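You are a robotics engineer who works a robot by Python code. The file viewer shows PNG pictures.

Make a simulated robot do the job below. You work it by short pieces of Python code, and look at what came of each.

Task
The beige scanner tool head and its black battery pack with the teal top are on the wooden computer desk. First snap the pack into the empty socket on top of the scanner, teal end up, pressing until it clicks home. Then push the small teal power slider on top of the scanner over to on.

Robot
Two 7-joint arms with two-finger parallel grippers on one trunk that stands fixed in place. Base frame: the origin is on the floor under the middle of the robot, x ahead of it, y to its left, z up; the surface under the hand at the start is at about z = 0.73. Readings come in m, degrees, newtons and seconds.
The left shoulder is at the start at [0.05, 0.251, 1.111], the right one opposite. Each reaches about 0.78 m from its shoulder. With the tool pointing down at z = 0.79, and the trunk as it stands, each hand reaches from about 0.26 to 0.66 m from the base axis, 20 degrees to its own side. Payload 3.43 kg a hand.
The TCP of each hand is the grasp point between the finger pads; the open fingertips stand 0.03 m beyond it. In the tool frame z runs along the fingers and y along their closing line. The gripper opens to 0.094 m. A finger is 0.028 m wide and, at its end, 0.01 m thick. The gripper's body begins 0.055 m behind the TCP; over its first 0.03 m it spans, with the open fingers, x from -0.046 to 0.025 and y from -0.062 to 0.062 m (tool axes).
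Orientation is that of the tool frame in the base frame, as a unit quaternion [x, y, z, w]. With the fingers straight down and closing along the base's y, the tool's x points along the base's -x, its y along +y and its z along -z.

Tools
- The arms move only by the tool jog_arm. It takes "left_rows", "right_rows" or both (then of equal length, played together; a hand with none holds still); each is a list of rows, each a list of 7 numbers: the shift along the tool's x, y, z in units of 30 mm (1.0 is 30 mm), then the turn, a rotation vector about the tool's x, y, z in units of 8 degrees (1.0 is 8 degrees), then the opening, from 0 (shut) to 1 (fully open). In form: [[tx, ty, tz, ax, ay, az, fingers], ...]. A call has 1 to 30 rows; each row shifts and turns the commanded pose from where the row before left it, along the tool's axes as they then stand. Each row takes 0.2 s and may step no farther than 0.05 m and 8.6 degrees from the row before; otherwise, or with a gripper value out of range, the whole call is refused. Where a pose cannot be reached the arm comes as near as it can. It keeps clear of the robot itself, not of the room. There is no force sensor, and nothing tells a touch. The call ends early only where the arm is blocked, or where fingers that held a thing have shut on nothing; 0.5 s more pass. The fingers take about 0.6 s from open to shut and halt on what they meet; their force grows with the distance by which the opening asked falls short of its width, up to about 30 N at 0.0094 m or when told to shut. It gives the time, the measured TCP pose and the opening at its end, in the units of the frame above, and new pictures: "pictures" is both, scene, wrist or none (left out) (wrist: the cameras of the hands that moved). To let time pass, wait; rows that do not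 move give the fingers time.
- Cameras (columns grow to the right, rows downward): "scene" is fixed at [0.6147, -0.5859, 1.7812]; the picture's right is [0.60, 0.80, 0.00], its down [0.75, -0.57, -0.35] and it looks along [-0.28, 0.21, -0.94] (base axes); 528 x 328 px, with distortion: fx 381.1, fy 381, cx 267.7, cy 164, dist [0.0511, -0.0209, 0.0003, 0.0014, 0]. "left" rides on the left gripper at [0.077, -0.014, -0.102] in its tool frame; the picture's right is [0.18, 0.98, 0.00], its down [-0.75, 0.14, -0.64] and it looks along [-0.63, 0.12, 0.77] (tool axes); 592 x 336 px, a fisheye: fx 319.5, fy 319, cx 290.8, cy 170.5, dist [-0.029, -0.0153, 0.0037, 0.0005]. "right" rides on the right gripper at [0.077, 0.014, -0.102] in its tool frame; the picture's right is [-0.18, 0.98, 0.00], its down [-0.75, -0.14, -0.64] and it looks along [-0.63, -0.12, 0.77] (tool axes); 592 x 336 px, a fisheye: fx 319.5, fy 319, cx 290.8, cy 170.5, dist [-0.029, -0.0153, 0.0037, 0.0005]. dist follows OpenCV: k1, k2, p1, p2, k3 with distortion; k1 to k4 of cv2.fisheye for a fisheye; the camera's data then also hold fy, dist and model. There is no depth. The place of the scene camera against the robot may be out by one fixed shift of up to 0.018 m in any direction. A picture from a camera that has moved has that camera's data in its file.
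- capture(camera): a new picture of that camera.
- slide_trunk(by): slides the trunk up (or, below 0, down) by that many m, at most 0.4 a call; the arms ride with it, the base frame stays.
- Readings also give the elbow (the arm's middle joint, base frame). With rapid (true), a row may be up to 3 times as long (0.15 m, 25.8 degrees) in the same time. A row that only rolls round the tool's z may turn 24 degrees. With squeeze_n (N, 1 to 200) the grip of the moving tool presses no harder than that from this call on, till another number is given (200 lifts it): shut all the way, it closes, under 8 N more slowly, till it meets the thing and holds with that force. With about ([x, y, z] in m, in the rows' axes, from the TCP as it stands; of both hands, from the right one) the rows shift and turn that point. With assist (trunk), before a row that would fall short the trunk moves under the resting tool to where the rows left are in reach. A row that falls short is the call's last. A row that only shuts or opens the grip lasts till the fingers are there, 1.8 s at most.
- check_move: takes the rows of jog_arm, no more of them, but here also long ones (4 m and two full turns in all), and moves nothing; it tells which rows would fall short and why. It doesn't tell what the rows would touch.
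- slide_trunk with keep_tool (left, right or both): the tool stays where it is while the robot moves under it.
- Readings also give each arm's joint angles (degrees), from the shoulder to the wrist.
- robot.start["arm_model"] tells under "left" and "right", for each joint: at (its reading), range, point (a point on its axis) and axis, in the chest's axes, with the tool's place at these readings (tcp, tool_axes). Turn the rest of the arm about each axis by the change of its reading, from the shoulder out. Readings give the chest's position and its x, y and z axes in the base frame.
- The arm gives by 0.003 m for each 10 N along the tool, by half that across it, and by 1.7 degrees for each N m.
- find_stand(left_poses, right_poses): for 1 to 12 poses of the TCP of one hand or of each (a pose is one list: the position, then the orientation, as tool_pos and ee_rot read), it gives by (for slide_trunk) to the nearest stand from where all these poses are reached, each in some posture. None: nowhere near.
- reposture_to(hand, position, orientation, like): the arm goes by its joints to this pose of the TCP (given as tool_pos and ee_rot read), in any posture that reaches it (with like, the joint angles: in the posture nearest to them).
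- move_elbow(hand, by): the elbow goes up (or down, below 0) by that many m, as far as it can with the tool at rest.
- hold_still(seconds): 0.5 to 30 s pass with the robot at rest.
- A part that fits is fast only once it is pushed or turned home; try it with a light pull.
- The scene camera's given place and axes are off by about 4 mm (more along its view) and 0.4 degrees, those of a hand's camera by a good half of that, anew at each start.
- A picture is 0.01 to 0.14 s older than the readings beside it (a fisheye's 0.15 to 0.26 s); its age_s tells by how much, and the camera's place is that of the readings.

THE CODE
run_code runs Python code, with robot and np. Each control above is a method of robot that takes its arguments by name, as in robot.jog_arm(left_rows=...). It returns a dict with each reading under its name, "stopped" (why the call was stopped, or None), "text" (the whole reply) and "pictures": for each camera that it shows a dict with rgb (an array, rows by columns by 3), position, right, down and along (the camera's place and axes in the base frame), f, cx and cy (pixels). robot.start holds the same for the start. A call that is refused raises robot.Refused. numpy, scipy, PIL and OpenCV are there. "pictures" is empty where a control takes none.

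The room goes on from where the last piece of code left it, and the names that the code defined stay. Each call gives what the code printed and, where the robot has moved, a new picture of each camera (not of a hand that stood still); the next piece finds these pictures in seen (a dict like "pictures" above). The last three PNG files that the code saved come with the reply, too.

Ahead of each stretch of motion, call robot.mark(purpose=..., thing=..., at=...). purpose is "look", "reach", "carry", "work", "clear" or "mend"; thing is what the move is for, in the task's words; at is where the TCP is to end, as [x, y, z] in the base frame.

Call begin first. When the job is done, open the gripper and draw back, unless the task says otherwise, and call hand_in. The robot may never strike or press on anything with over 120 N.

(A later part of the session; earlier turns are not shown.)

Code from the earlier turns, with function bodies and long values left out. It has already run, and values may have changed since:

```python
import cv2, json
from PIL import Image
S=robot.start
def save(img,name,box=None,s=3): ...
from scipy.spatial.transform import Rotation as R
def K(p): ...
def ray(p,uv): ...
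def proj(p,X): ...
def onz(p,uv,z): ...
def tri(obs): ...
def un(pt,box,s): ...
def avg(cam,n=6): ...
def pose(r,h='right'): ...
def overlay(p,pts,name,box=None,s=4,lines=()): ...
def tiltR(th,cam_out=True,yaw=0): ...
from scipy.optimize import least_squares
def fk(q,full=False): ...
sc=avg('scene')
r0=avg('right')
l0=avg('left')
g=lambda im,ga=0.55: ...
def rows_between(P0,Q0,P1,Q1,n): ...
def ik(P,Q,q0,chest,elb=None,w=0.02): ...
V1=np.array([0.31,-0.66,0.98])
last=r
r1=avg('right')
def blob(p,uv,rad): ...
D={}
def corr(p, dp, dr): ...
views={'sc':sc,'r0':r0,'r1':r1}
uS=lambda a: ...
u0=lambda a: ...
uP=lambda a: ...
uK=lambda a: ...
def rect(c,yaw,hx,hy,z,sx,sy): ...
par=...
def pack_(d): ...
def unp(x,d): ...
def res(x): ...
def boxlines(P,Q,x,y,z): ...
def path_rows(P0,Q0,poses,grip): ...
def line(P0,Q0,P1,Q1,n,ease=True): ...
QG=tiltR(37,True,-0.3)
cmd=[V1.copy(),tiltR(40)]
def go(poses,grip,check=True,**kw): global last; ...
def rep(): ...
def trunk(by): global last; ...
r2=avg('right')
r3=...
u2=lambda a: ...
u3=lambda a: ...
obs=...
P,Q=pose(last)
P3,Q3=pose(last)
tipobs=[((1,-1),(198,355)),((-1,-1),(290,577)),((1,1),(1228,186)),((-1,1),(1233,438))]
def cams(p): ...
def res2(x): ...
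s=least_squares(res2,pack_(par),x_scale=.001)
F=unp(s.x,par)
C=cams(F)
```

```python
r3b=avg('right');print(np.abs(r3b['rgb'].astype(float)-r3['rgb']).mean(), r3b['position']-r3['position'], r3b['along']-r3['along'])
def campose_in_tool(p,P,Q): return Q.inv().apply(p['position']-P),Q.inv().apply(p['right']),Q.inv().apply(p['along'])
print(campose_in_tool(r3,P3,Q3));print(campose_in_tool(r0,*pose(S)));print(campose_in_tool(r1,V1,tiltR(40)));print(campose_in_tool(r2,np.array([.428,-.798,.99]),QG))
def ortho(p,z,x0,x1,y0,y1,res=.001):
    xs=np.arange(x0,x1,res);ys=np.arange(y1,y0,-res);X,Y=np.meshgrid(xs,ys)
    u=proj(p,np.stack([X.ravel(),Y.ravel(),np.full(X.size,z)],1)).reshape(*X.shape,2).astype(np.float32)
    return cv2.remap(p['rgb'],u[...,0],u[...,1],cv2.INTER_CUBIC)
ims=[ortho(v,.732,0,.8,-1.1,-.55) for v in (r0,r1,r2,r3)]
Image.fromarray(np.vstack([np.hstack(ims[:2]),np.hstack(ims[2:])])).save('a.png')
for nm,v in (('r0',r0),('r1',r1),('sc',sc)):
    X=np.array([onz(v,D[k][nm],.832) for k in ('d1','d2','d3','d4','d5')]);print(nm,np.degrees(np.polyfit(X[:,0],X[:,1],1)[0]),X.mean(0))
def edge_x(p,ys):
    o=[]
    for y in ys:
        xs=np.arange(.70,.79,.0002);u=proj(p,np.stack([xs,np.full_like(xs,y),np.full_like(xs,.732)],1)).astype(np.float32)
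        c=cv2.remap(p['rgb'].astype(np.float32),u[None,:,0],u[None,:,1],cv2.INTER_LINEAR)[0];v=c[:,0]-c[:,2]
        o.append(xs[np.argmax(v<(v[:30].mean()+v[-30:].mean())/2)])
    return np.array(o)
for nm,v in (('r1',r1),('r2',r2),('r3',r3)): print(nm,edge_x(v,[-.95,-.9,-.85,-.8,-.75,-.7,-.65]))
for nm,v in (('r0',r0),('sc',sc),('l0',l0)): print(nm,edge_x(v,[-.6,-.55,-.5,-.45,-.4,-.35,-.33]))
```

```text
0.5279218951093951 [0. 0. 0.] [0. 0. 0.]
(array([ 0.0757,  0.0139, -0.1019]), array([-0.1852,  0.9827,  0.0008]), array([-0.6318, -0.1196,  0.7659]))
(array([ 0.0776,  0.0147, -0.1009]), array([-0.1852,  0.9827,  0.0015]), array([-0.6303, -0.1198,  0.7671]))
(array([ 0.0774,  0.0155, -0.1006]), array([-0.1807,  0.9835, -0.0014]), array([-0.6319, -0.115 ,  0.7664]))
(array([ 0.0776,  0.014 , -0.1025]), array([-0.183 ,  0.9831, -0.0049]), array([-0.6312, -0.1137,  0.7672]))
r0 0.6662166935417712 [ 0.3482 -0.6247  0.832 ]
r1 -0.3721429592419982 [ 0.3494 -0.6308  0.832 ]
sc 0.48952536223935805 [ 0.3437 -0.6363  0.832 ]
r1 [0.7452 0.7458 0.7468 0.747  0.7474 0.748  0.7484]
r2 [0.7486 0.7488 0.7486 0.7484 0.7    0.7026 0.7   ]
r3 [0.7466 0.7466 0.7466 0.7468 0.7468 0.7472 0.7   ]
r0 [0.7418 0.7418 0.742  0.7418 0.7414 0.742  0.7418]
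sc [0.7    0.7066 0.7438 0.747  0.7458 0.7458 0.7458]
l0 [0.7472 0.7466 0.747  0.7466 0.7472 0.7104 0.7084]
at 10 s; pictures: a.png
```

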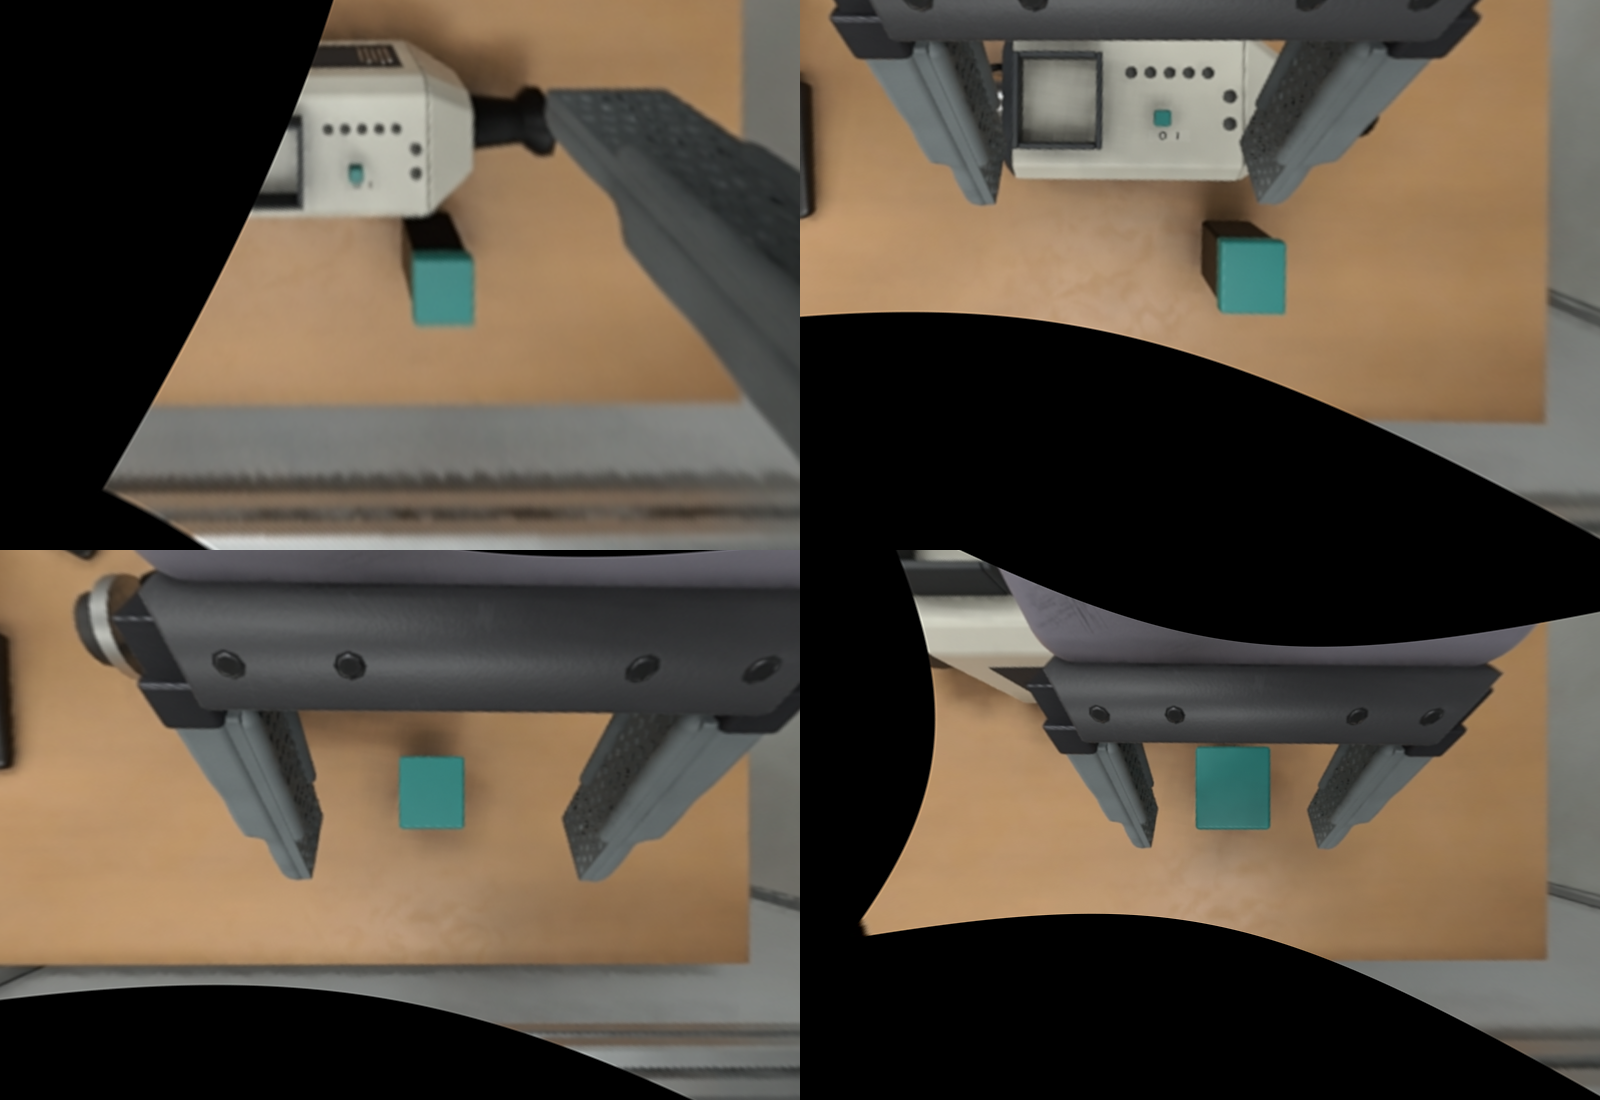

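```python
trunk(-0.055)
r4=avg('right')
if last['stopped'] is None:
    go([tuple(cmd)],0)
    r5=avg('right');G_read=pose(last);G_cmd=(cmd[0].copy(),cmd[1])
    save(g(r5['rgb'],.7),'b.png',(150,40,450,260),5)
save(g(r4['rgb'],.7),'a.png',(150,40,450,260),5)
```

```text
t 11.1 stopped None pos [ 0.4283 -0.7971  0.7918] err [0.0003 0.0009 0.0018] rot err [-0.0999  0.2304 -0.0333] grip 0.0941 elbow [0.2166, -0.488, 0.9773] [-62.5, 126.7, 9.2, 30.5, -63.8, 58.4, 61.7] [0.001, -0.0001, 0.911]
t 12.7 stopped None pos [ 0.4284 -0.7977  0.7908] err [0.0004 0.0003 0.0008] rot err [-0.0999  0.2304 -0.0333] grip 0.058 elbow [0.2186, -0.4878, 0.9743] [-62.7, 126.7, 9.2, 30.5, -63.8, 58.4, 61.7] [0.001, -0.0001, 0.911]
at 13 s; pictures: scene, right, left, b.png, a.png
```

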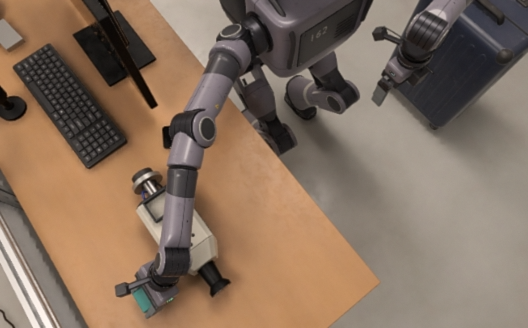

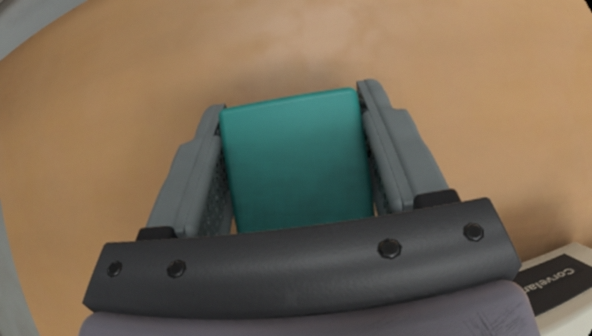

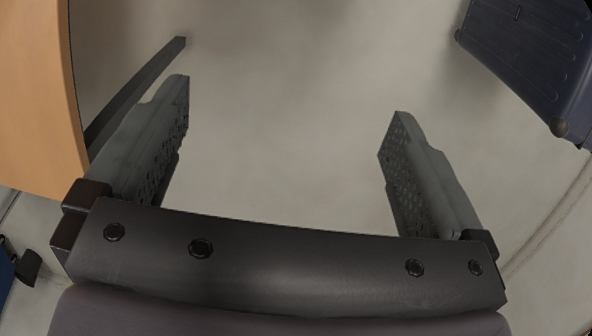

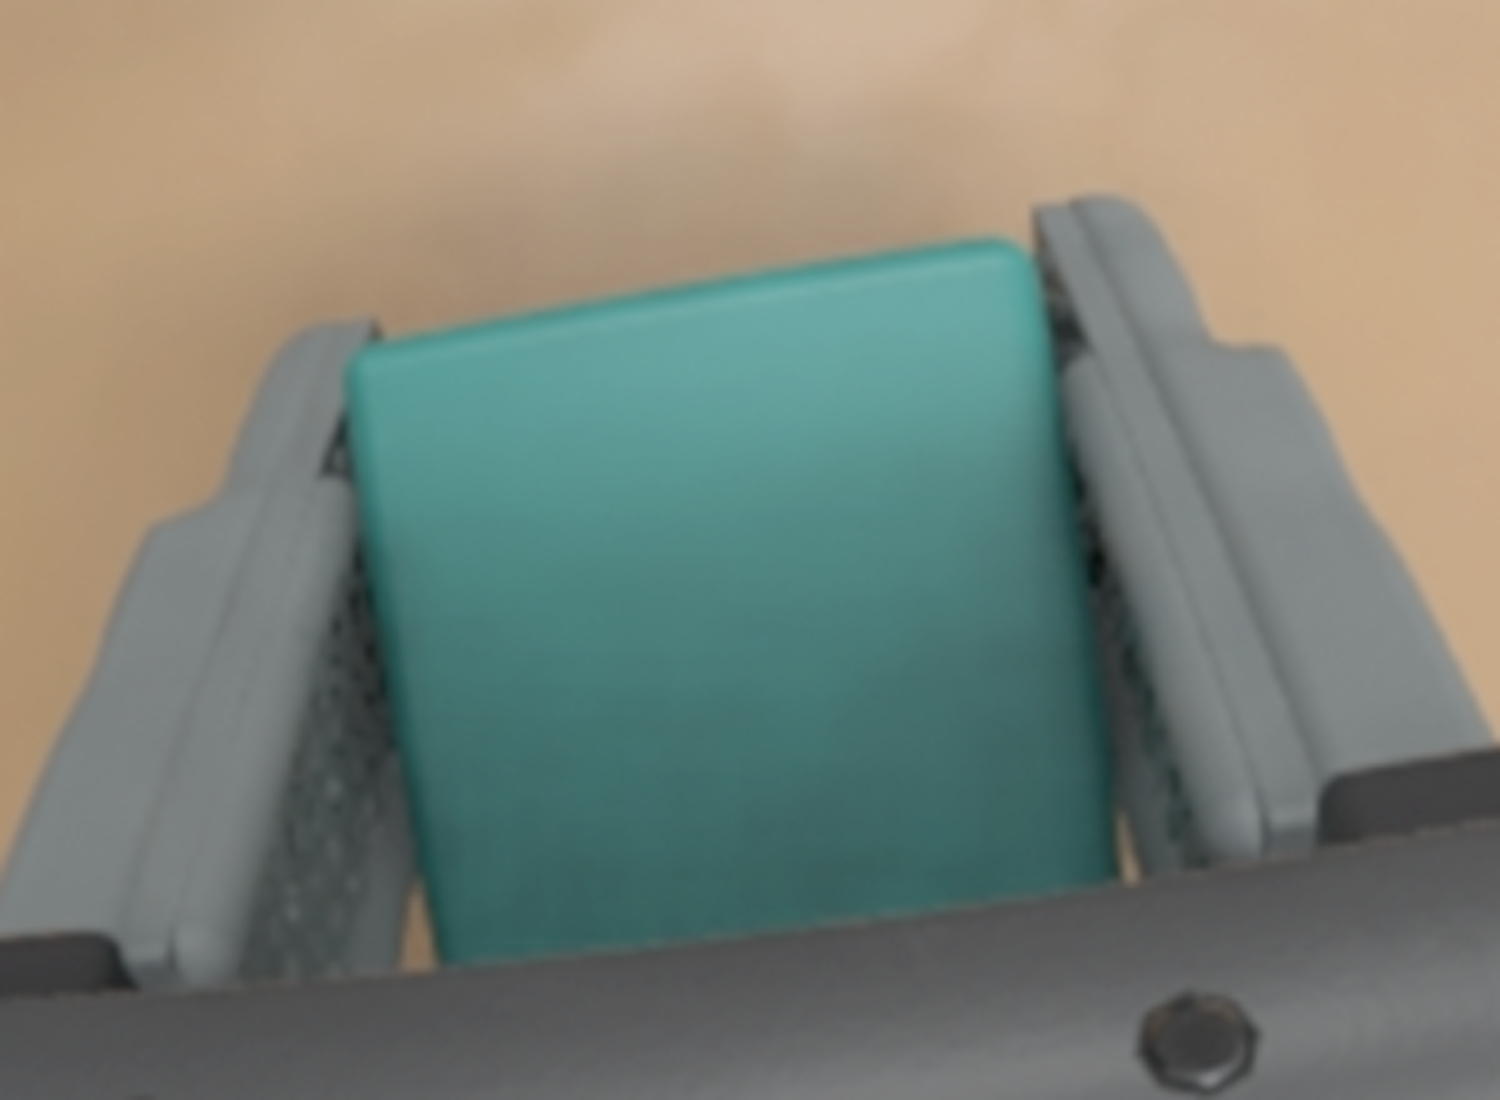

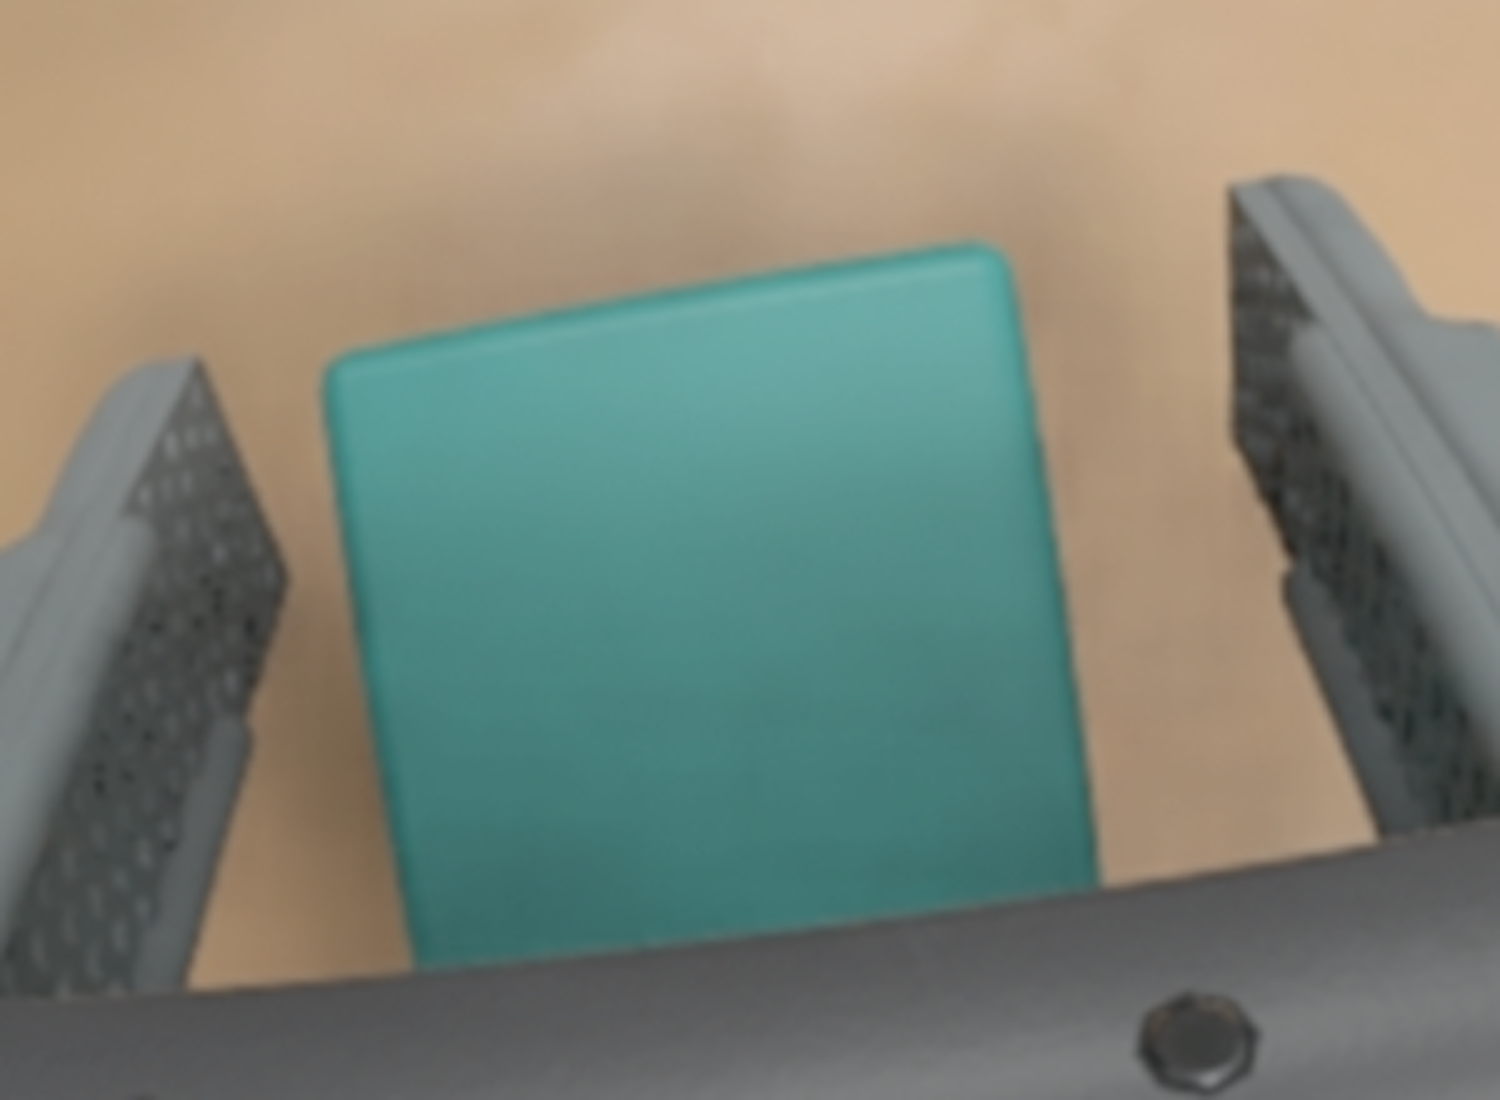

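```python
def tealedges(p,z,c=(.428,-.792)):
    im=p['rgb'].astype(np.float32);t=(im[...,1]-im[...,0])/(im.sum(2)+30)
    def scan(X):
        u=proj(p,X).astype(np.float32);v=cv2.remap(t,u[None,:,0],u[None,:,1],cv2.INTER_LINEAR)[0]
        return X[np.argmax(v<(v[:20].mean()+v[-20:].mean())/2)]
    s=np.arange(.018,.037,.00005);o=[]
    for d,e in (((1,0),(0,1)),((-1,0),(0,1)),((0,1),(1,0)),((0,-1),(1,0))):
        offs=np.linspace(-.02,-.005,6) if d[0] else np.linspace(-.015,.015,7)
        Xs=np.array([scan(np.c_[c[0]+d[0]*s+e[0]*k,c[1]+d[1]*s+e[1]*k,np.full_like(s,z)]) for k in offs])
        o.append(np.median(Xs[:,0 if d[0] else 1]))
    return np.array(o)
for z in (.79,.795,.80):
    for nm,v in (('r2',r2),('r3',r3),('r4',r4),('r5',r5)):
        e=tealedges(v,z);print(z,nm,e,round(e[0]-e[1],4),round(e[2]-e[3],4),v['position'])
P,Q=G_read
for a in [(374,319),(1033,206),(350,485),(1064,368)]:
    o,d=ray(r5,u3(a));o=np.array([.077,.014,-.102]);d=Q.inv().apply(d);print(o+d*(.03-o[2])/d[2],o+d*(.014-o[0])/d[0])
s5=avg('scene');save(g(s5['rgb'],.6),'a.png',(105,235,235,328),9)
```

```text
0.79 r2 [ 0.4563  0.4012 -0.7619 -0.8238] 0.0551 0.0619 [ 0.414  -0.7982  1.1185]
0.79 r3 [ 0.4563  0.3998 -0.7582 -0.8214] 0.0564 0.0631 [ 0.4141 -0.7969  0.9728]
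0.79 r4 [ 0.4593  0.4005 -0.7691 -0.8228] 0.0588 0.0537 [ 0.415  -0.7975  0.9189]
0.79 r5 [ 0.4566  0.3978 -0.768  -0.821 ] 0.0588 0.053 [ 0.4147 -0.796   0.917 ]
0.795 r2 [ 0.4557  0.4014 -0.7625 -0.8234] 0.0543 0.0609 [ 0.414  -0.7982  1.1185]
0.795 r3 [ 0.4551  0.4002 -0.7594 -0.8207] 0.0549 0.0612 [ 0.4141 -0.7969  0.9728]
0.795 r4 [ 0.4575  0.4011 -0.7702 -0.8219] 0.0564 0.0516 [ 0.415  -0.7975  0.9189]
0.795 r5 [ 0.455   0.3985 -0.7691 -0.8201] 0.0565 0.0509 [ 0.4147 -0.796   0.917 ]
0.8 r2 [ 0.455   0.4015 -0.763  -0.823 ] 0.0535 0.06 [ 0.414  -0.7982  1.1185]
0.8 r3 [ 0.454   0.4006 -0.7605 -0.82  ] 0.0533 0.0595 [ 0.4141 -0.7969  0.9728]
0.8 r4 [ 0.4557  0.4016 -0.7713 -0.8209] 0.0541 0.0495 [ 0.415  -0.7975  0.9189]
0.8 r5 [ 0.4535  0.3992 -0.7702 -0.8191] 0.0543 0.0488 [ 0.4147 -0.796   0.917 ]
[ 0.0149 -0.0296  0.03  ] [ 0.014  -0.0302  0.0318]
[0.0153 0.0324 0.03  ] [0.014  0.0328 0.0327]
[-0.0028 -0.0376  0.03  ] [ 0.014  -0.0267  0.0021]
[-0.0023  0.0341  0.03  ] [0.014  0.0299 0.0028]
at 13 s; pictures: a.png
```

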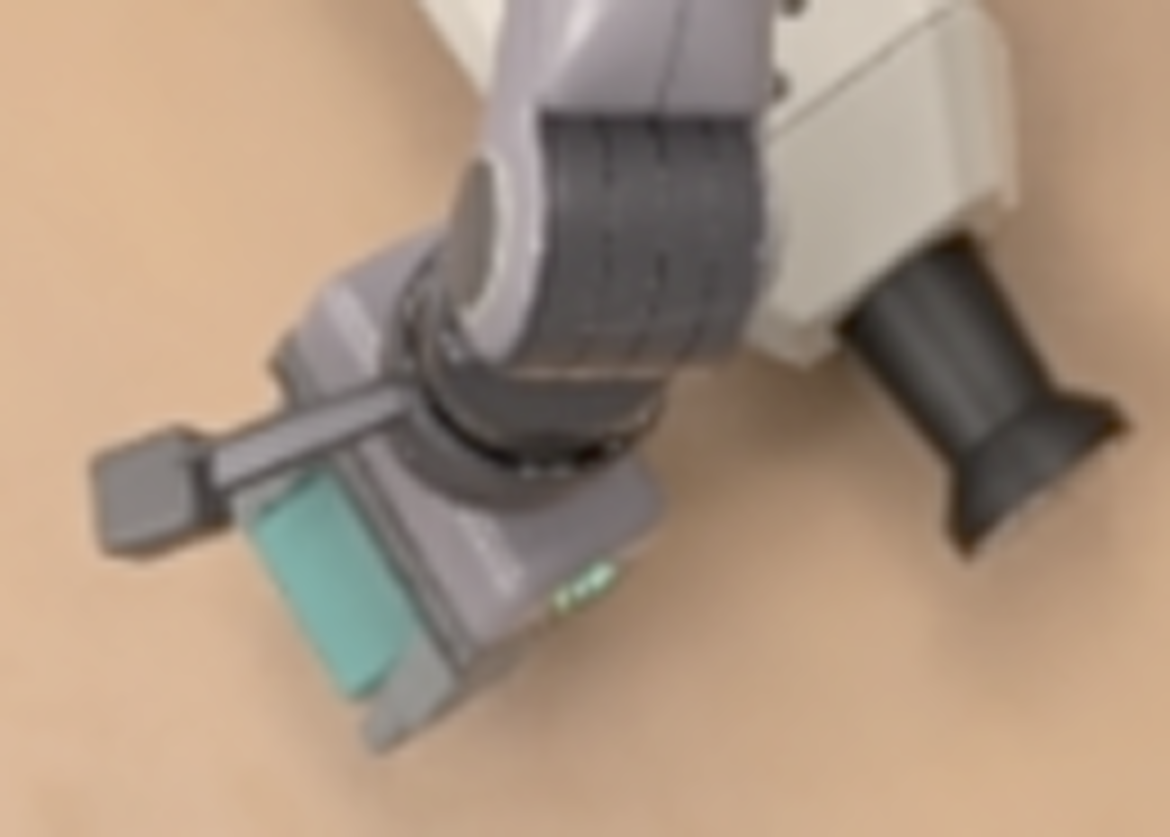

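```python
c=robot.capture(camera='right');print(c['text'],[k for k in c])
r5b=avg('right');print(np.abs(r5b['rgb'].astype(float)-r5['rgb']).mean())
save(np.hstack([g(r5b['rgb'],.6)[85:245,170:260],g(r5b['rgb'],.6)[65:225,330:420]]),'a.png',None,8)
```

```text
taken ['stopped', 'text', 'taken', 'pictures']
1.5437144734019734
at 13 s; pictures: a.png
```

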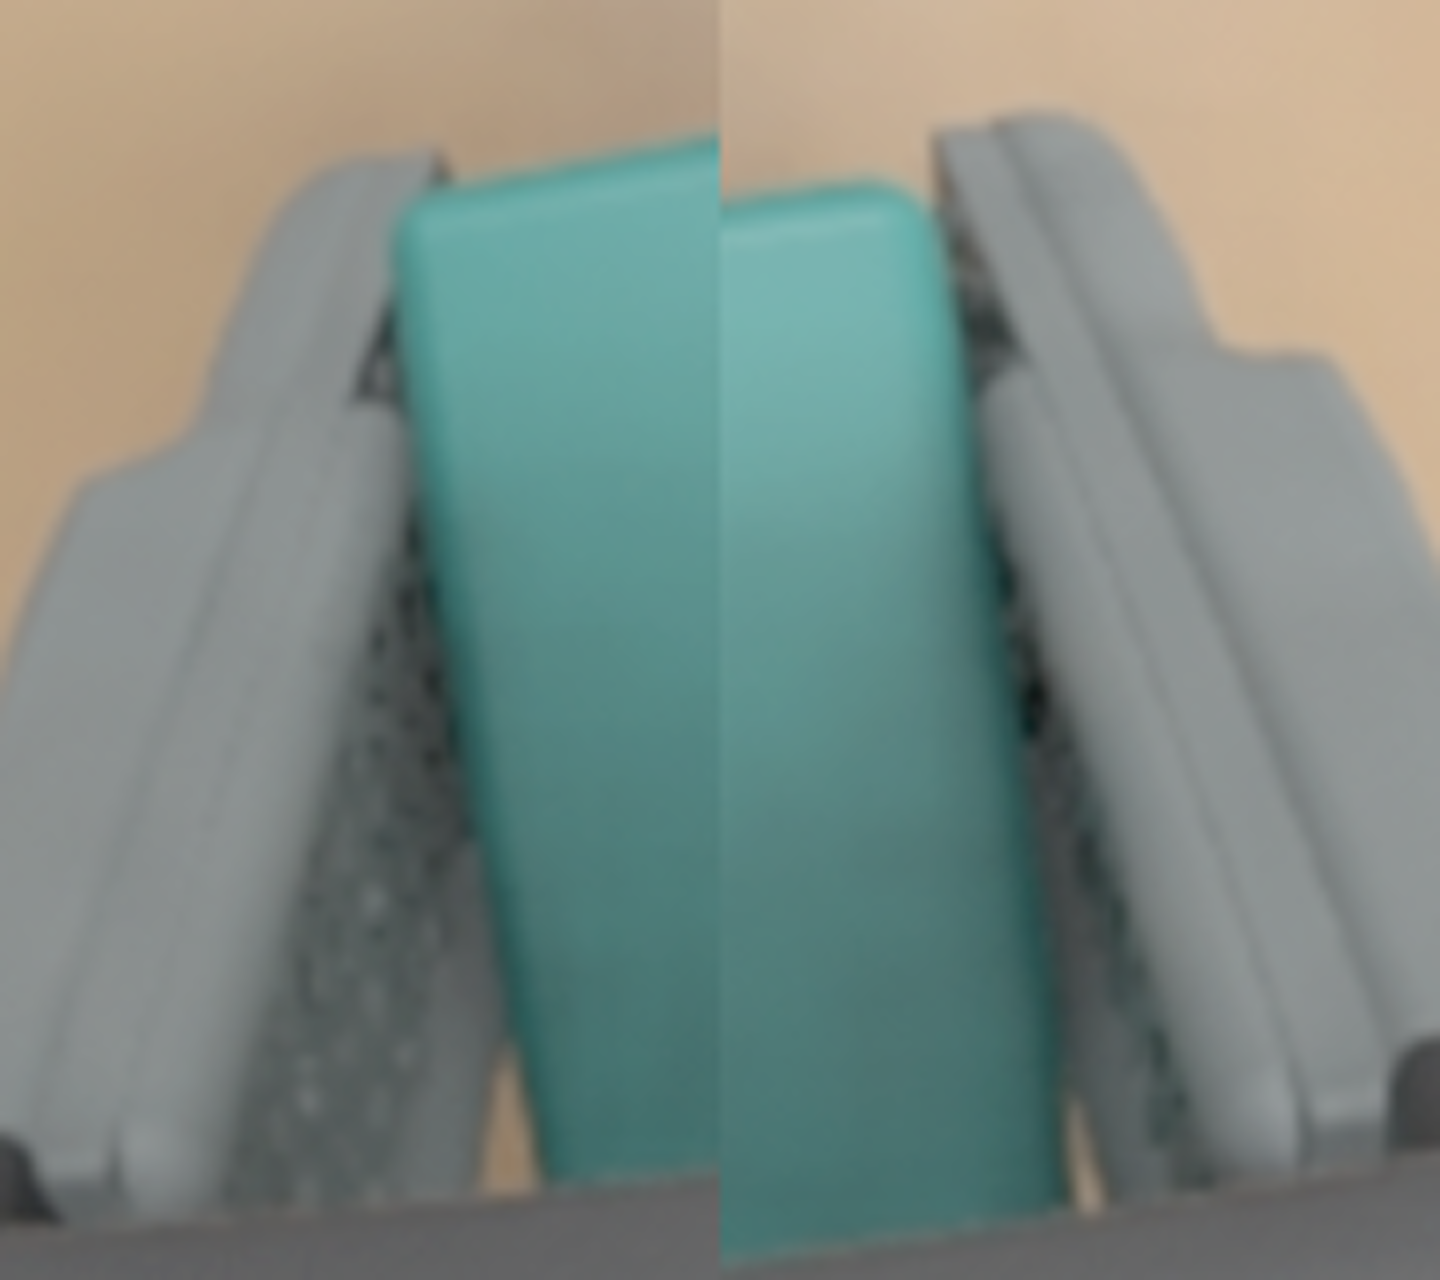

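```python
robot.mark(purpose="carry",thing="battery pack",at=[0.271,-0.656,0.91])
trunk(0.17)
r6=avg('right');save(g(r6['rgb'],.7),'b.png',(150,40,450,260),5)
for v in (r5b,r6):
    q=dict(r5b);q['rgb']=v['rgb'];print(tealedges(q,.80))
A=np.array([.271,-.656,.925])
print(robot.check_move(right_rows=path_rows(*cmd,line(*cmd,A,QG,9)+line(A,QG,A-[0,0,.045],QG,5),0))['text'])
```

```text
t 15.2 stopped None pos [ 0.4276 -0.7972  0.9591] err [-0.0004  0.0008 -0.0009] rot err [-0.0999  0.2304 -0.0333] grip 0.058 elbow [0.2184, -0.4873, 1.1476] [-62.7, 126.5, 9.7, 30.4, -64.2, 58.4, 61.8] [-0.0005, -0.0003, 1.0805]
[ 0.4535  0.3991 -0.7702 -0.8191]
[ 0.4534  0.399  -0.7702 -0.819 ]
every row is in reach
at 15 s; pictures: scene, right, left, b.png
```

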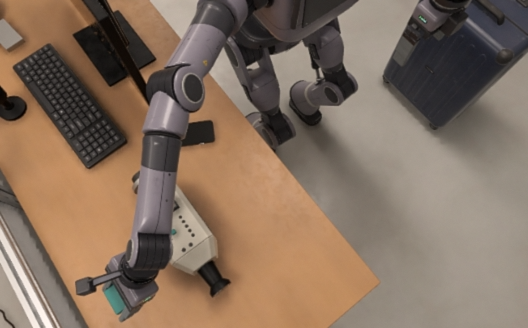

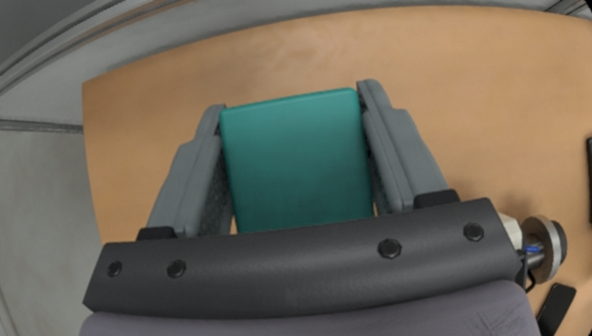

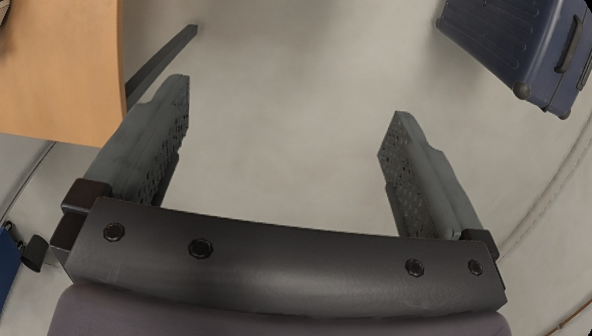

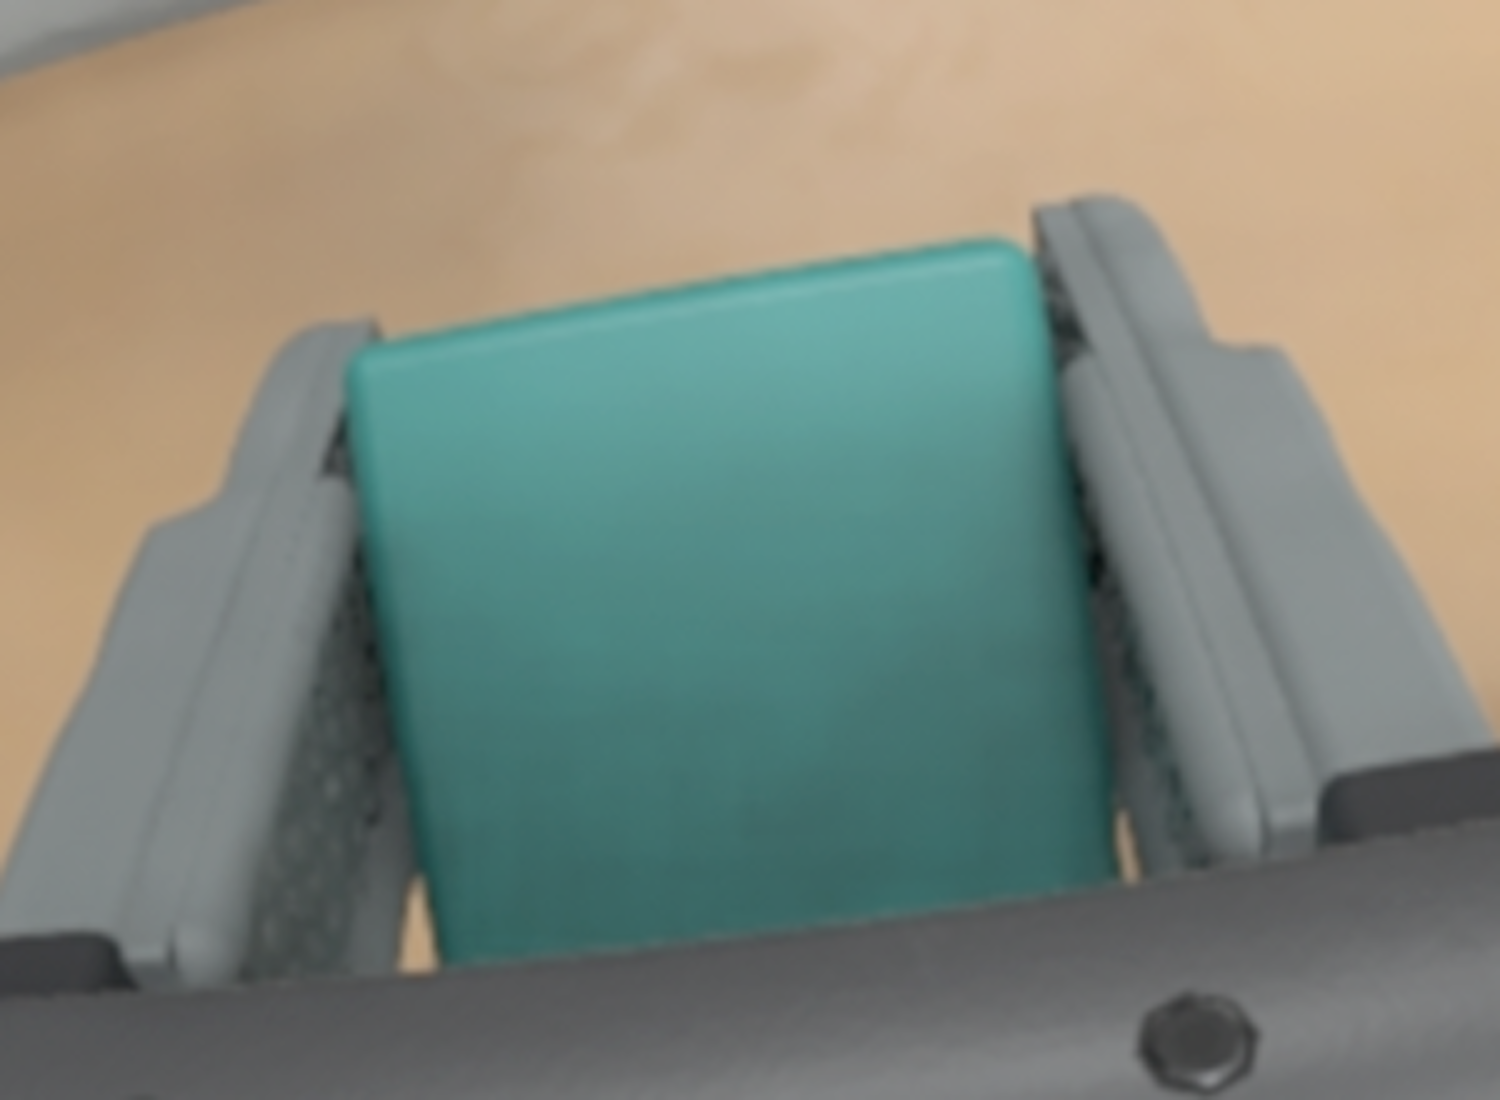

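```python
def desk_pts(p,axis,c0,ts,sgn):
    o=[];im=p['rgb'].astype(np.float32);t=(im[...,0]-im[...,2])
    for k in ts:
        s=c0+sgn*np.arange(-.022,.022,.0002);X=np.zeros((len(s),3));X[:,axis]=s;X[:,1-axis]=k;X[:,2]=.732
        u=proj(p,X).astype(np.float32)
        if u.min()<1 or u[:,0].max()>im.shape[1]-2 or u[:,1].max()>im.shape[0]-2: continue
        v=cv2.remap(t,u[None,:,0],u[None,:,1],cv2.INTER_LINEAR)[0]
        a,b=v[:25].mean(),v[-25:].mean()
        if a<35 or b>22 or v[:25].std()>4: continue
        i=np.argmax(v<(a+b)/2)
        if abs(s[i]-c0)<.014: o.append((axis,c0,u[i].astype(float),s[i]))
    if o:
        m=np.median([q[3] for q in o]);o=[q for q in o if abs(q[3]-m)<.003]
    return o
views['r4']=r4;views['r6']=r6
E={}
for k,v in views.items():
    E[k]=desk_pts(v,0,.746,np.arange(-.94,-.32,.06),1)+desk_pts(v,1,-.962,np.arange(0,.74,.08),-1)+desk_pts(v,1,-.312,np.arange(.3,.74,.08),1)
    print(k,[(q[0],round(q[3],4)) for q in E[k]])
obs+=[('cap',1,-1,'r4',u3((318,358)),.7),('cap',-1,-1,'r4',u3((1008,236)),.7)]
for v in ('r4','r6'): par['n'+v]=np.zeros(6)
par['desk']=[.747,-.96,-.312,0]
Pn=r3['position']-Q3.apply([.077,.014,-.102])
def res3(x):
    p=unp(x,par);r=[res(x)];C=cams(p)
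    for v in views:
        if v[0]=='r': r+=[p['n'+v][:3]/.0007,p['n'+v][3:]/np.radians(.2)]
    c=corr(r3,p['hp'],p['hr']);t=p['tip']
    for (sx,sy),a in tipobs: r.append((proj(c,Pn+Q3.apply([sx*t[0],sy*t[1],t[2]]))[0]-u3(a))/1.2)
    r.append((t-[.014,.049,.03])/[.0005,.002,.001])
    dk=p['desk'];Rz=R.from_euler('z',-dk[3])
    for v in E:
        for axs,c0,u,_ in E[v]:
            X=onz(C[v],u,p['zd'][0]);dist=np.linalg.norm(X-C[v]['position']);X=Rz.apply(X-[.5,-.7,0])+[.5,-.7,0]
            r.append([(X[axs]-dk[0 if axs==0 else (1 if c0<-.5 else 2)])/.002])
    return np.concatenate(r)
s=least_squares(res3,pack_(par),x_scale=.001,loss='soft_l1',f_scale=2);F=unp(s.x,par);print(s.cost)
sd=unp(np.sqrt(np.diag(np.linalg.inv(s.jac.T@s.jac))),par)
for k,v in F.items(): print(k,v,sd[k])
C=cams(F)
```

```text
sc [(0, np.float64(0.7458)), (1, np.float64(-0.9742)), (1, np.float64(-0.9736)), (1, np.float64(-0.9732)), (1, np.float64(-0.9736)), (1, np.float64(-0.9738)), (1, np.float64(-0.3152)), (1, np.float64(-0.3154)), (1, np.float64(-0.3158)), (1, np.float64(-0.3158))]
r0 [(0, np.float64(0.7418)), (0, np.float64(0.7414)), (0, np.float64(0.7418)), (0, np.float64(0.7422)), (0, np.float64(0.7414)), (0, np.float64(0.7418)), (1, np.float64(-0.9548)), (1, np.float64(-0.9548)), (1, np.float64(-0.9544)), (1, np.float64(-0.954)), (1, np.float64(-0.9534)), (1, np.float64(-0.9532)), (1, np.float64(-0.9528)), (1, np.float64(-0.3076)), (1, np.float64(-0.308)), (1, np.float64(-0.308)), (1, np.float64(-0.3076))]
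r1 [(0, np.float64(0.7452)), (0, np.float64(0.7462)), (0, np.float64(0.7474)), (0, np.float64(0.7476)), (0, np.float64(0.748)), (0, np.float64(0.7488)), (0, np.float64(0.7492)), (0, np.float64(0.7498)), (1, np.float64(-0.9708)), (1, np.float64(-0.9724))]
r2 [(0, np.float64(0.7486)), (0, np.float64(0.7486)), (0, np.float64(0.7486)), (1, np.float64(-0.9648)), (1, np.float64(-0.9646)), (1, np.float64(-0.9646)), (1, np.float64(-0.9644)), (1, np.float64(-0.9644)), (1, np.float64(-0.9638)), (1, np.float64(-0.9634)), (1, np.float64(-0.9634))]
r3 [(0, np.float64(0.7462)), (0, np.float64(0.7468)), (0, np.float64(0.747)), (0, np.float64(0.7468)), (0, np.float64(0.747)), (1, np.float64(-0.9598)), (1, np.float64(-0.9596))]
r4 [(0, np.float64(0.7508)), (0, np.float64(0.7506)), (1, np.float64(-0.9624)), (1, np.float64(-0.962))]
r6 [(0, np.float64(0.7462)), (0, np.float64(0.747)), (0, np.float64(0.747)), (0, np.float64(0.7468)), (1, np.float64(-0.961)), (1, np.float64(-0.9612)), (1, np.float64(-0.9606)), (1, np.float64(-0.9606)), (1, np.float64(-0.9602))]
28.06454507017238
hp [-0.0008  0.0001  0.0005] [0.0005 0.0007 0.0016]
hr [-0.0044 -0.0018 -0.0053] [0.0025 0.0024 0.0029]
sp [0.0073 0.0017 0.0126] [0.0042 0.0056 0.0036]
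sr [-0.0003  0.0004 -0.0028] [0.0054 0.0045 0.0043]
zt [0.833] [0.002]
zd [0.7347] [0.0022]
pc [ 0.4289 -0.7907] [0.0006 0.0008]
py [0.0034] [0.0043]
cap [0.0268 0.0299] [0.0002 0.0002]
zc [0.8] [0.0019]
body [0.0235 0.0265] [0.0006 0.0006]
kc [ 0.2713 -0.6495] [0.0009 0.0009]
ky [0.0069] [0.0063]
ko [0.0306 0.0331] [0.0004 0.0005]
zk [0.8509] [0.0032]
d1 [ 0.3233 -0.6281] [0.0008 0.0009]
d2 [ 0.3373 -0.6279] [0.0008 0.0009]
d3 [ 0.3513 -0.6278] [0.0008 0.0008]
d4 [ 0.3653 -0.6276] [0.0008 0.0008]
d5 [ 0.3793 -0.6274] [0.0009 0.0008]
b1 [ 0.3955 -0.6442] [0.0009 0.0008]
b2 [ 0.3957 -0.6642] [0.0008 0.0009]
I [ 0.3579 -0.6735] [0.0008 0.0009]
tip [0.014  0.0495 0.0299] [0.0003 0.0006 0.0009]
nr0 [ 0.      0.0001 -0.0003 -0.002  -0.0001  0.0007] [0.0007 0.0007 0.0007 0.0026 0.0021 0.0024]
nr1 [-0.0015  0.0009  0.0005 -0.0038  0.0017 -0.012 ] [0.0007 0.0008 0.0007 0.0025 0.0021 0.0032]
nr2 [ 0.0006  0.0002  0.0001 -0.0029  0.0014  0.0008] [0.0006 0.0006 0.0006 0.0024 0.0022 0.0026]
nr3 [-0.0001 -0.0005 -0.0003  0.0032 -0.0028 -0.0004] [0.0005 0.0006 0.0006 0.0029 0.0023 0.0027]
nr4 [ 0.0006 -0.0004  0.0002  0.0006  0.0001  0.0013] [0.0005 0.0006 0.0006 0.0029 0.0026 0.0031]
nr6 [-0.0001 -0.0001 -0.0001  0.0018 -0.0014 -0.0001] [0.0007 0.0007 0.0007 0.0026 0.0022 0.0027]
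desk [ 0.7469 -0.9589 -0.3113  0.0045] [0.0018 0.0014 0.0015 0.0035]
at 15 s; pictures: none, as the robot has not moved
```

```python
QS=tiltR(37,True,0.0);A=np.array([.2715,-.6563,.923])
n=10;ps=line(*cmd,A,QS,n);z0=cmd[0][2]
for i,(p,q) in enumerate(ps):
    s_=((i+1)/n)**1.6;p[2]=z0+(A[2]-z0)*s_*s_*(3-2*s_)
go(ps,0)
r7=avg('right');s7=avg('scene');R7=pose(last)
save(g(r7['rgb'],.8),'a.png',None,3);save(g(s7['rgb'],.6),'b.png',(105,140,215,250),10)
```

```text
t 17.5 stopped None pos [ 0.2703 -0.6556  0.9232] err [-0.0012  0.0007  0.0002] rot err [ 0.0021  0.2304 -0.0771] grip 0.058 elbow [0.0683, -0.4803, 1.2702] [-1.3, 132.6, -41.5, 110.9, -101.2, 48.6, 113.7] [-0.0005, -0.0003, 1.0802]
at 18 s; pictures: scene, right, a.png, b.png
```

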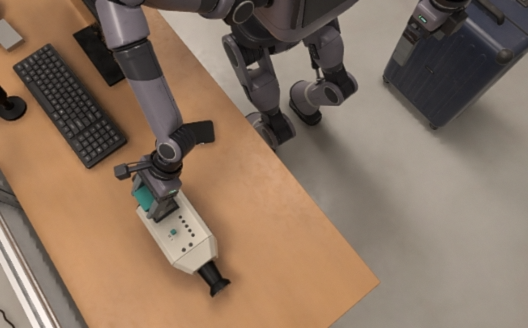

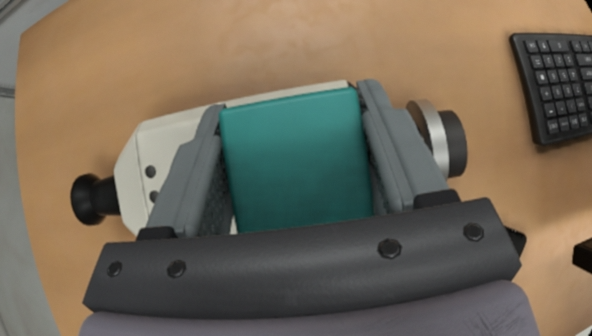

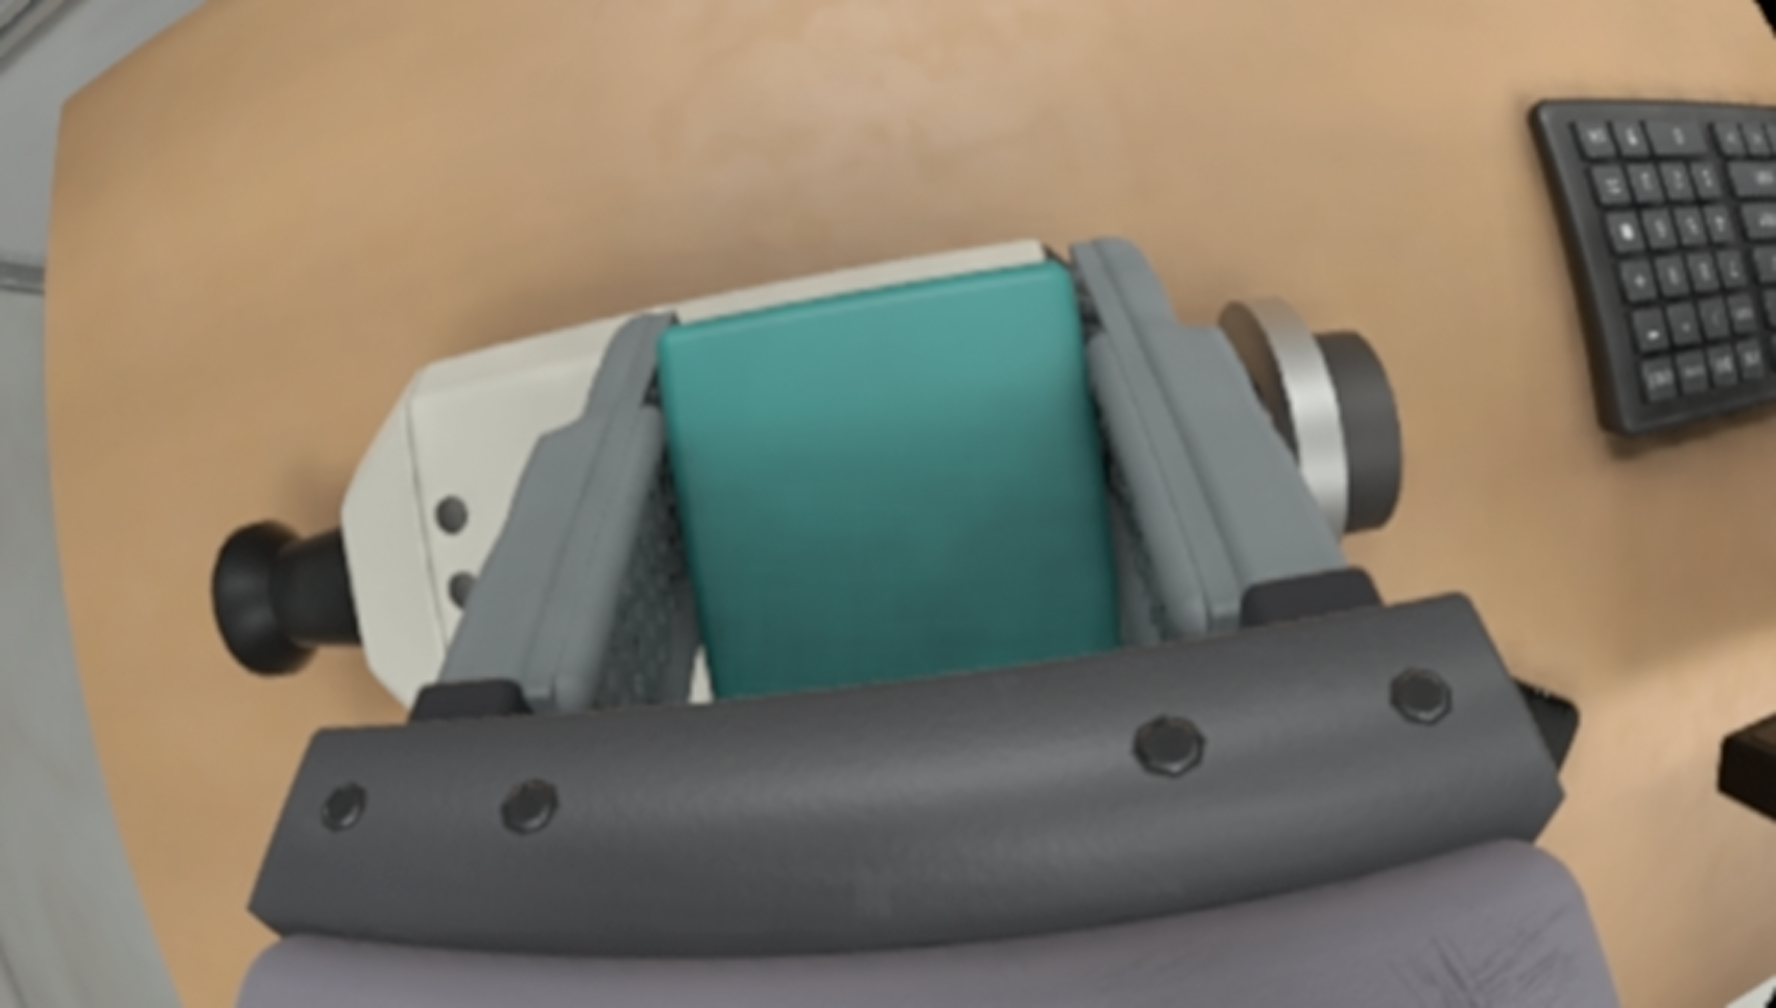

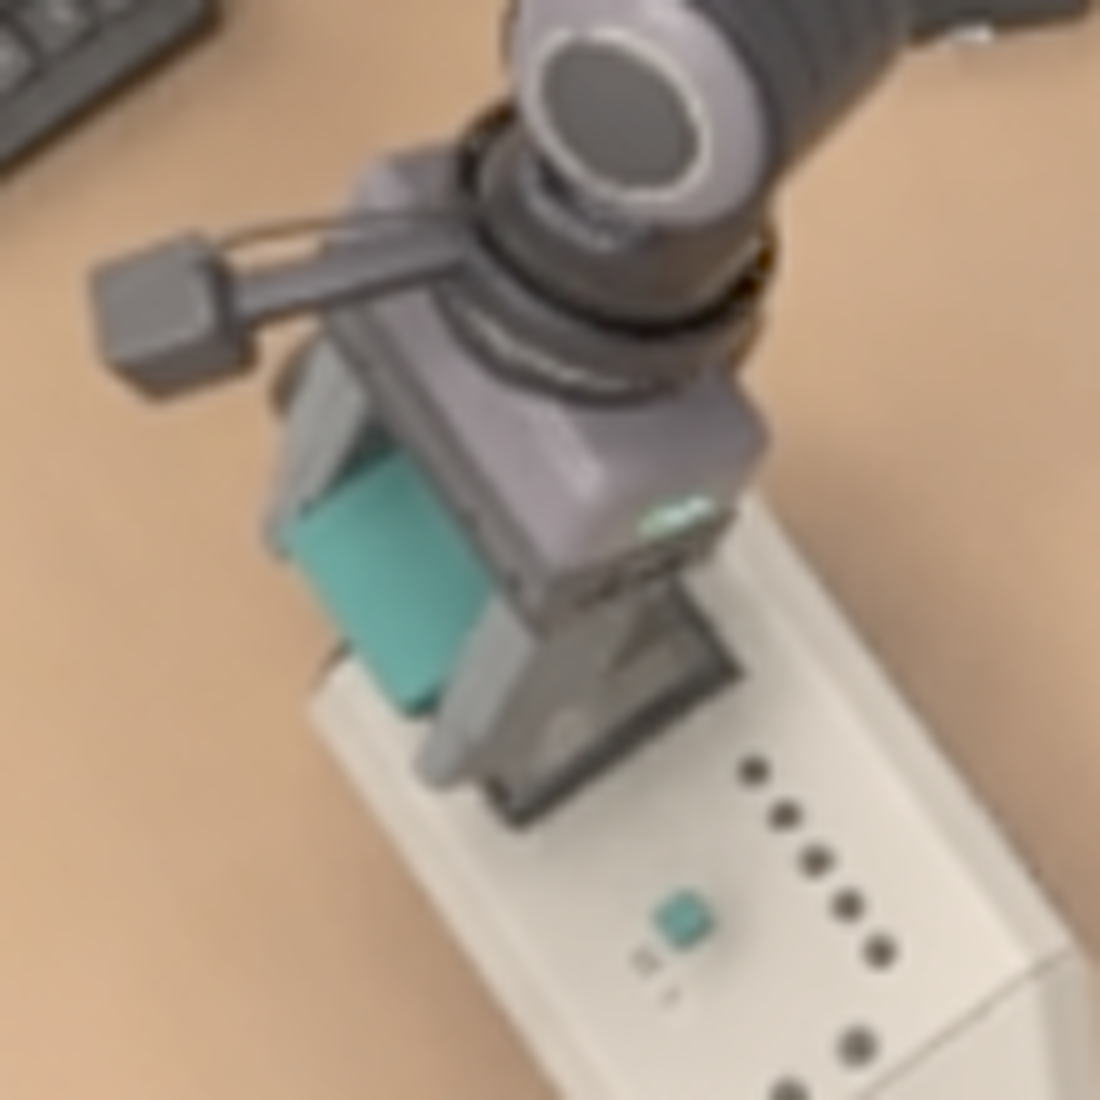

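```python
c7=corr(r7,F['hp'],F['hr']);U=lambda a:un(a,(0,0),3)
print('b2',onz(c7,blob(r7,U((451,514)),7.5),.834),F['b2'])
print('corner',onz(c7,U((1041,239)),.817),onz(C['r1'],U((1152,298)),.817))
print('corner2',onz(c7,U((424,365)),.817),onz(C['r1'],U((618,379)),.817))
print('kbd',onz(c7,U((1627,232)),.755),onz(C['r1'],U((1615,293)),.755))
e=tealedges(c7,c7['position'][2]-.1155,(.271,-.65));print(e,(e[0]+e[1])/2,e[0]-e[1],e[3]+.0299)
c=C['sc'];c=dict(c);c['rgb']=g(s5['rgb'],.45)
overlay(c,[[0.003,-.525,z] for z in (.8,.9,1,1.1,1.15,1.2)],'a.png',(50,0,200,125),8)
```

```text
b2 [ 0.3939 -0.6608  0.834 ] [ 0.3957 -0.6642]
corner [ 0.2354 -0.7068  0.817 ] [ 0.2371 -0.7092  0.817 ]
corner2 [ 0.4075 -0.7047  0.817 ] [ 0.4081 -0.7072  0.817 ]
kbd [-0.0058 -0.7085  0.755 ] [-0.0017 -0.7106  0.755 ]
[ 0.2974  0.2439 -0.6301 -0.6784] 0.2706875 0.05347500000000052 -0.6485000000000003
at 18 s; pictures: a.png
```

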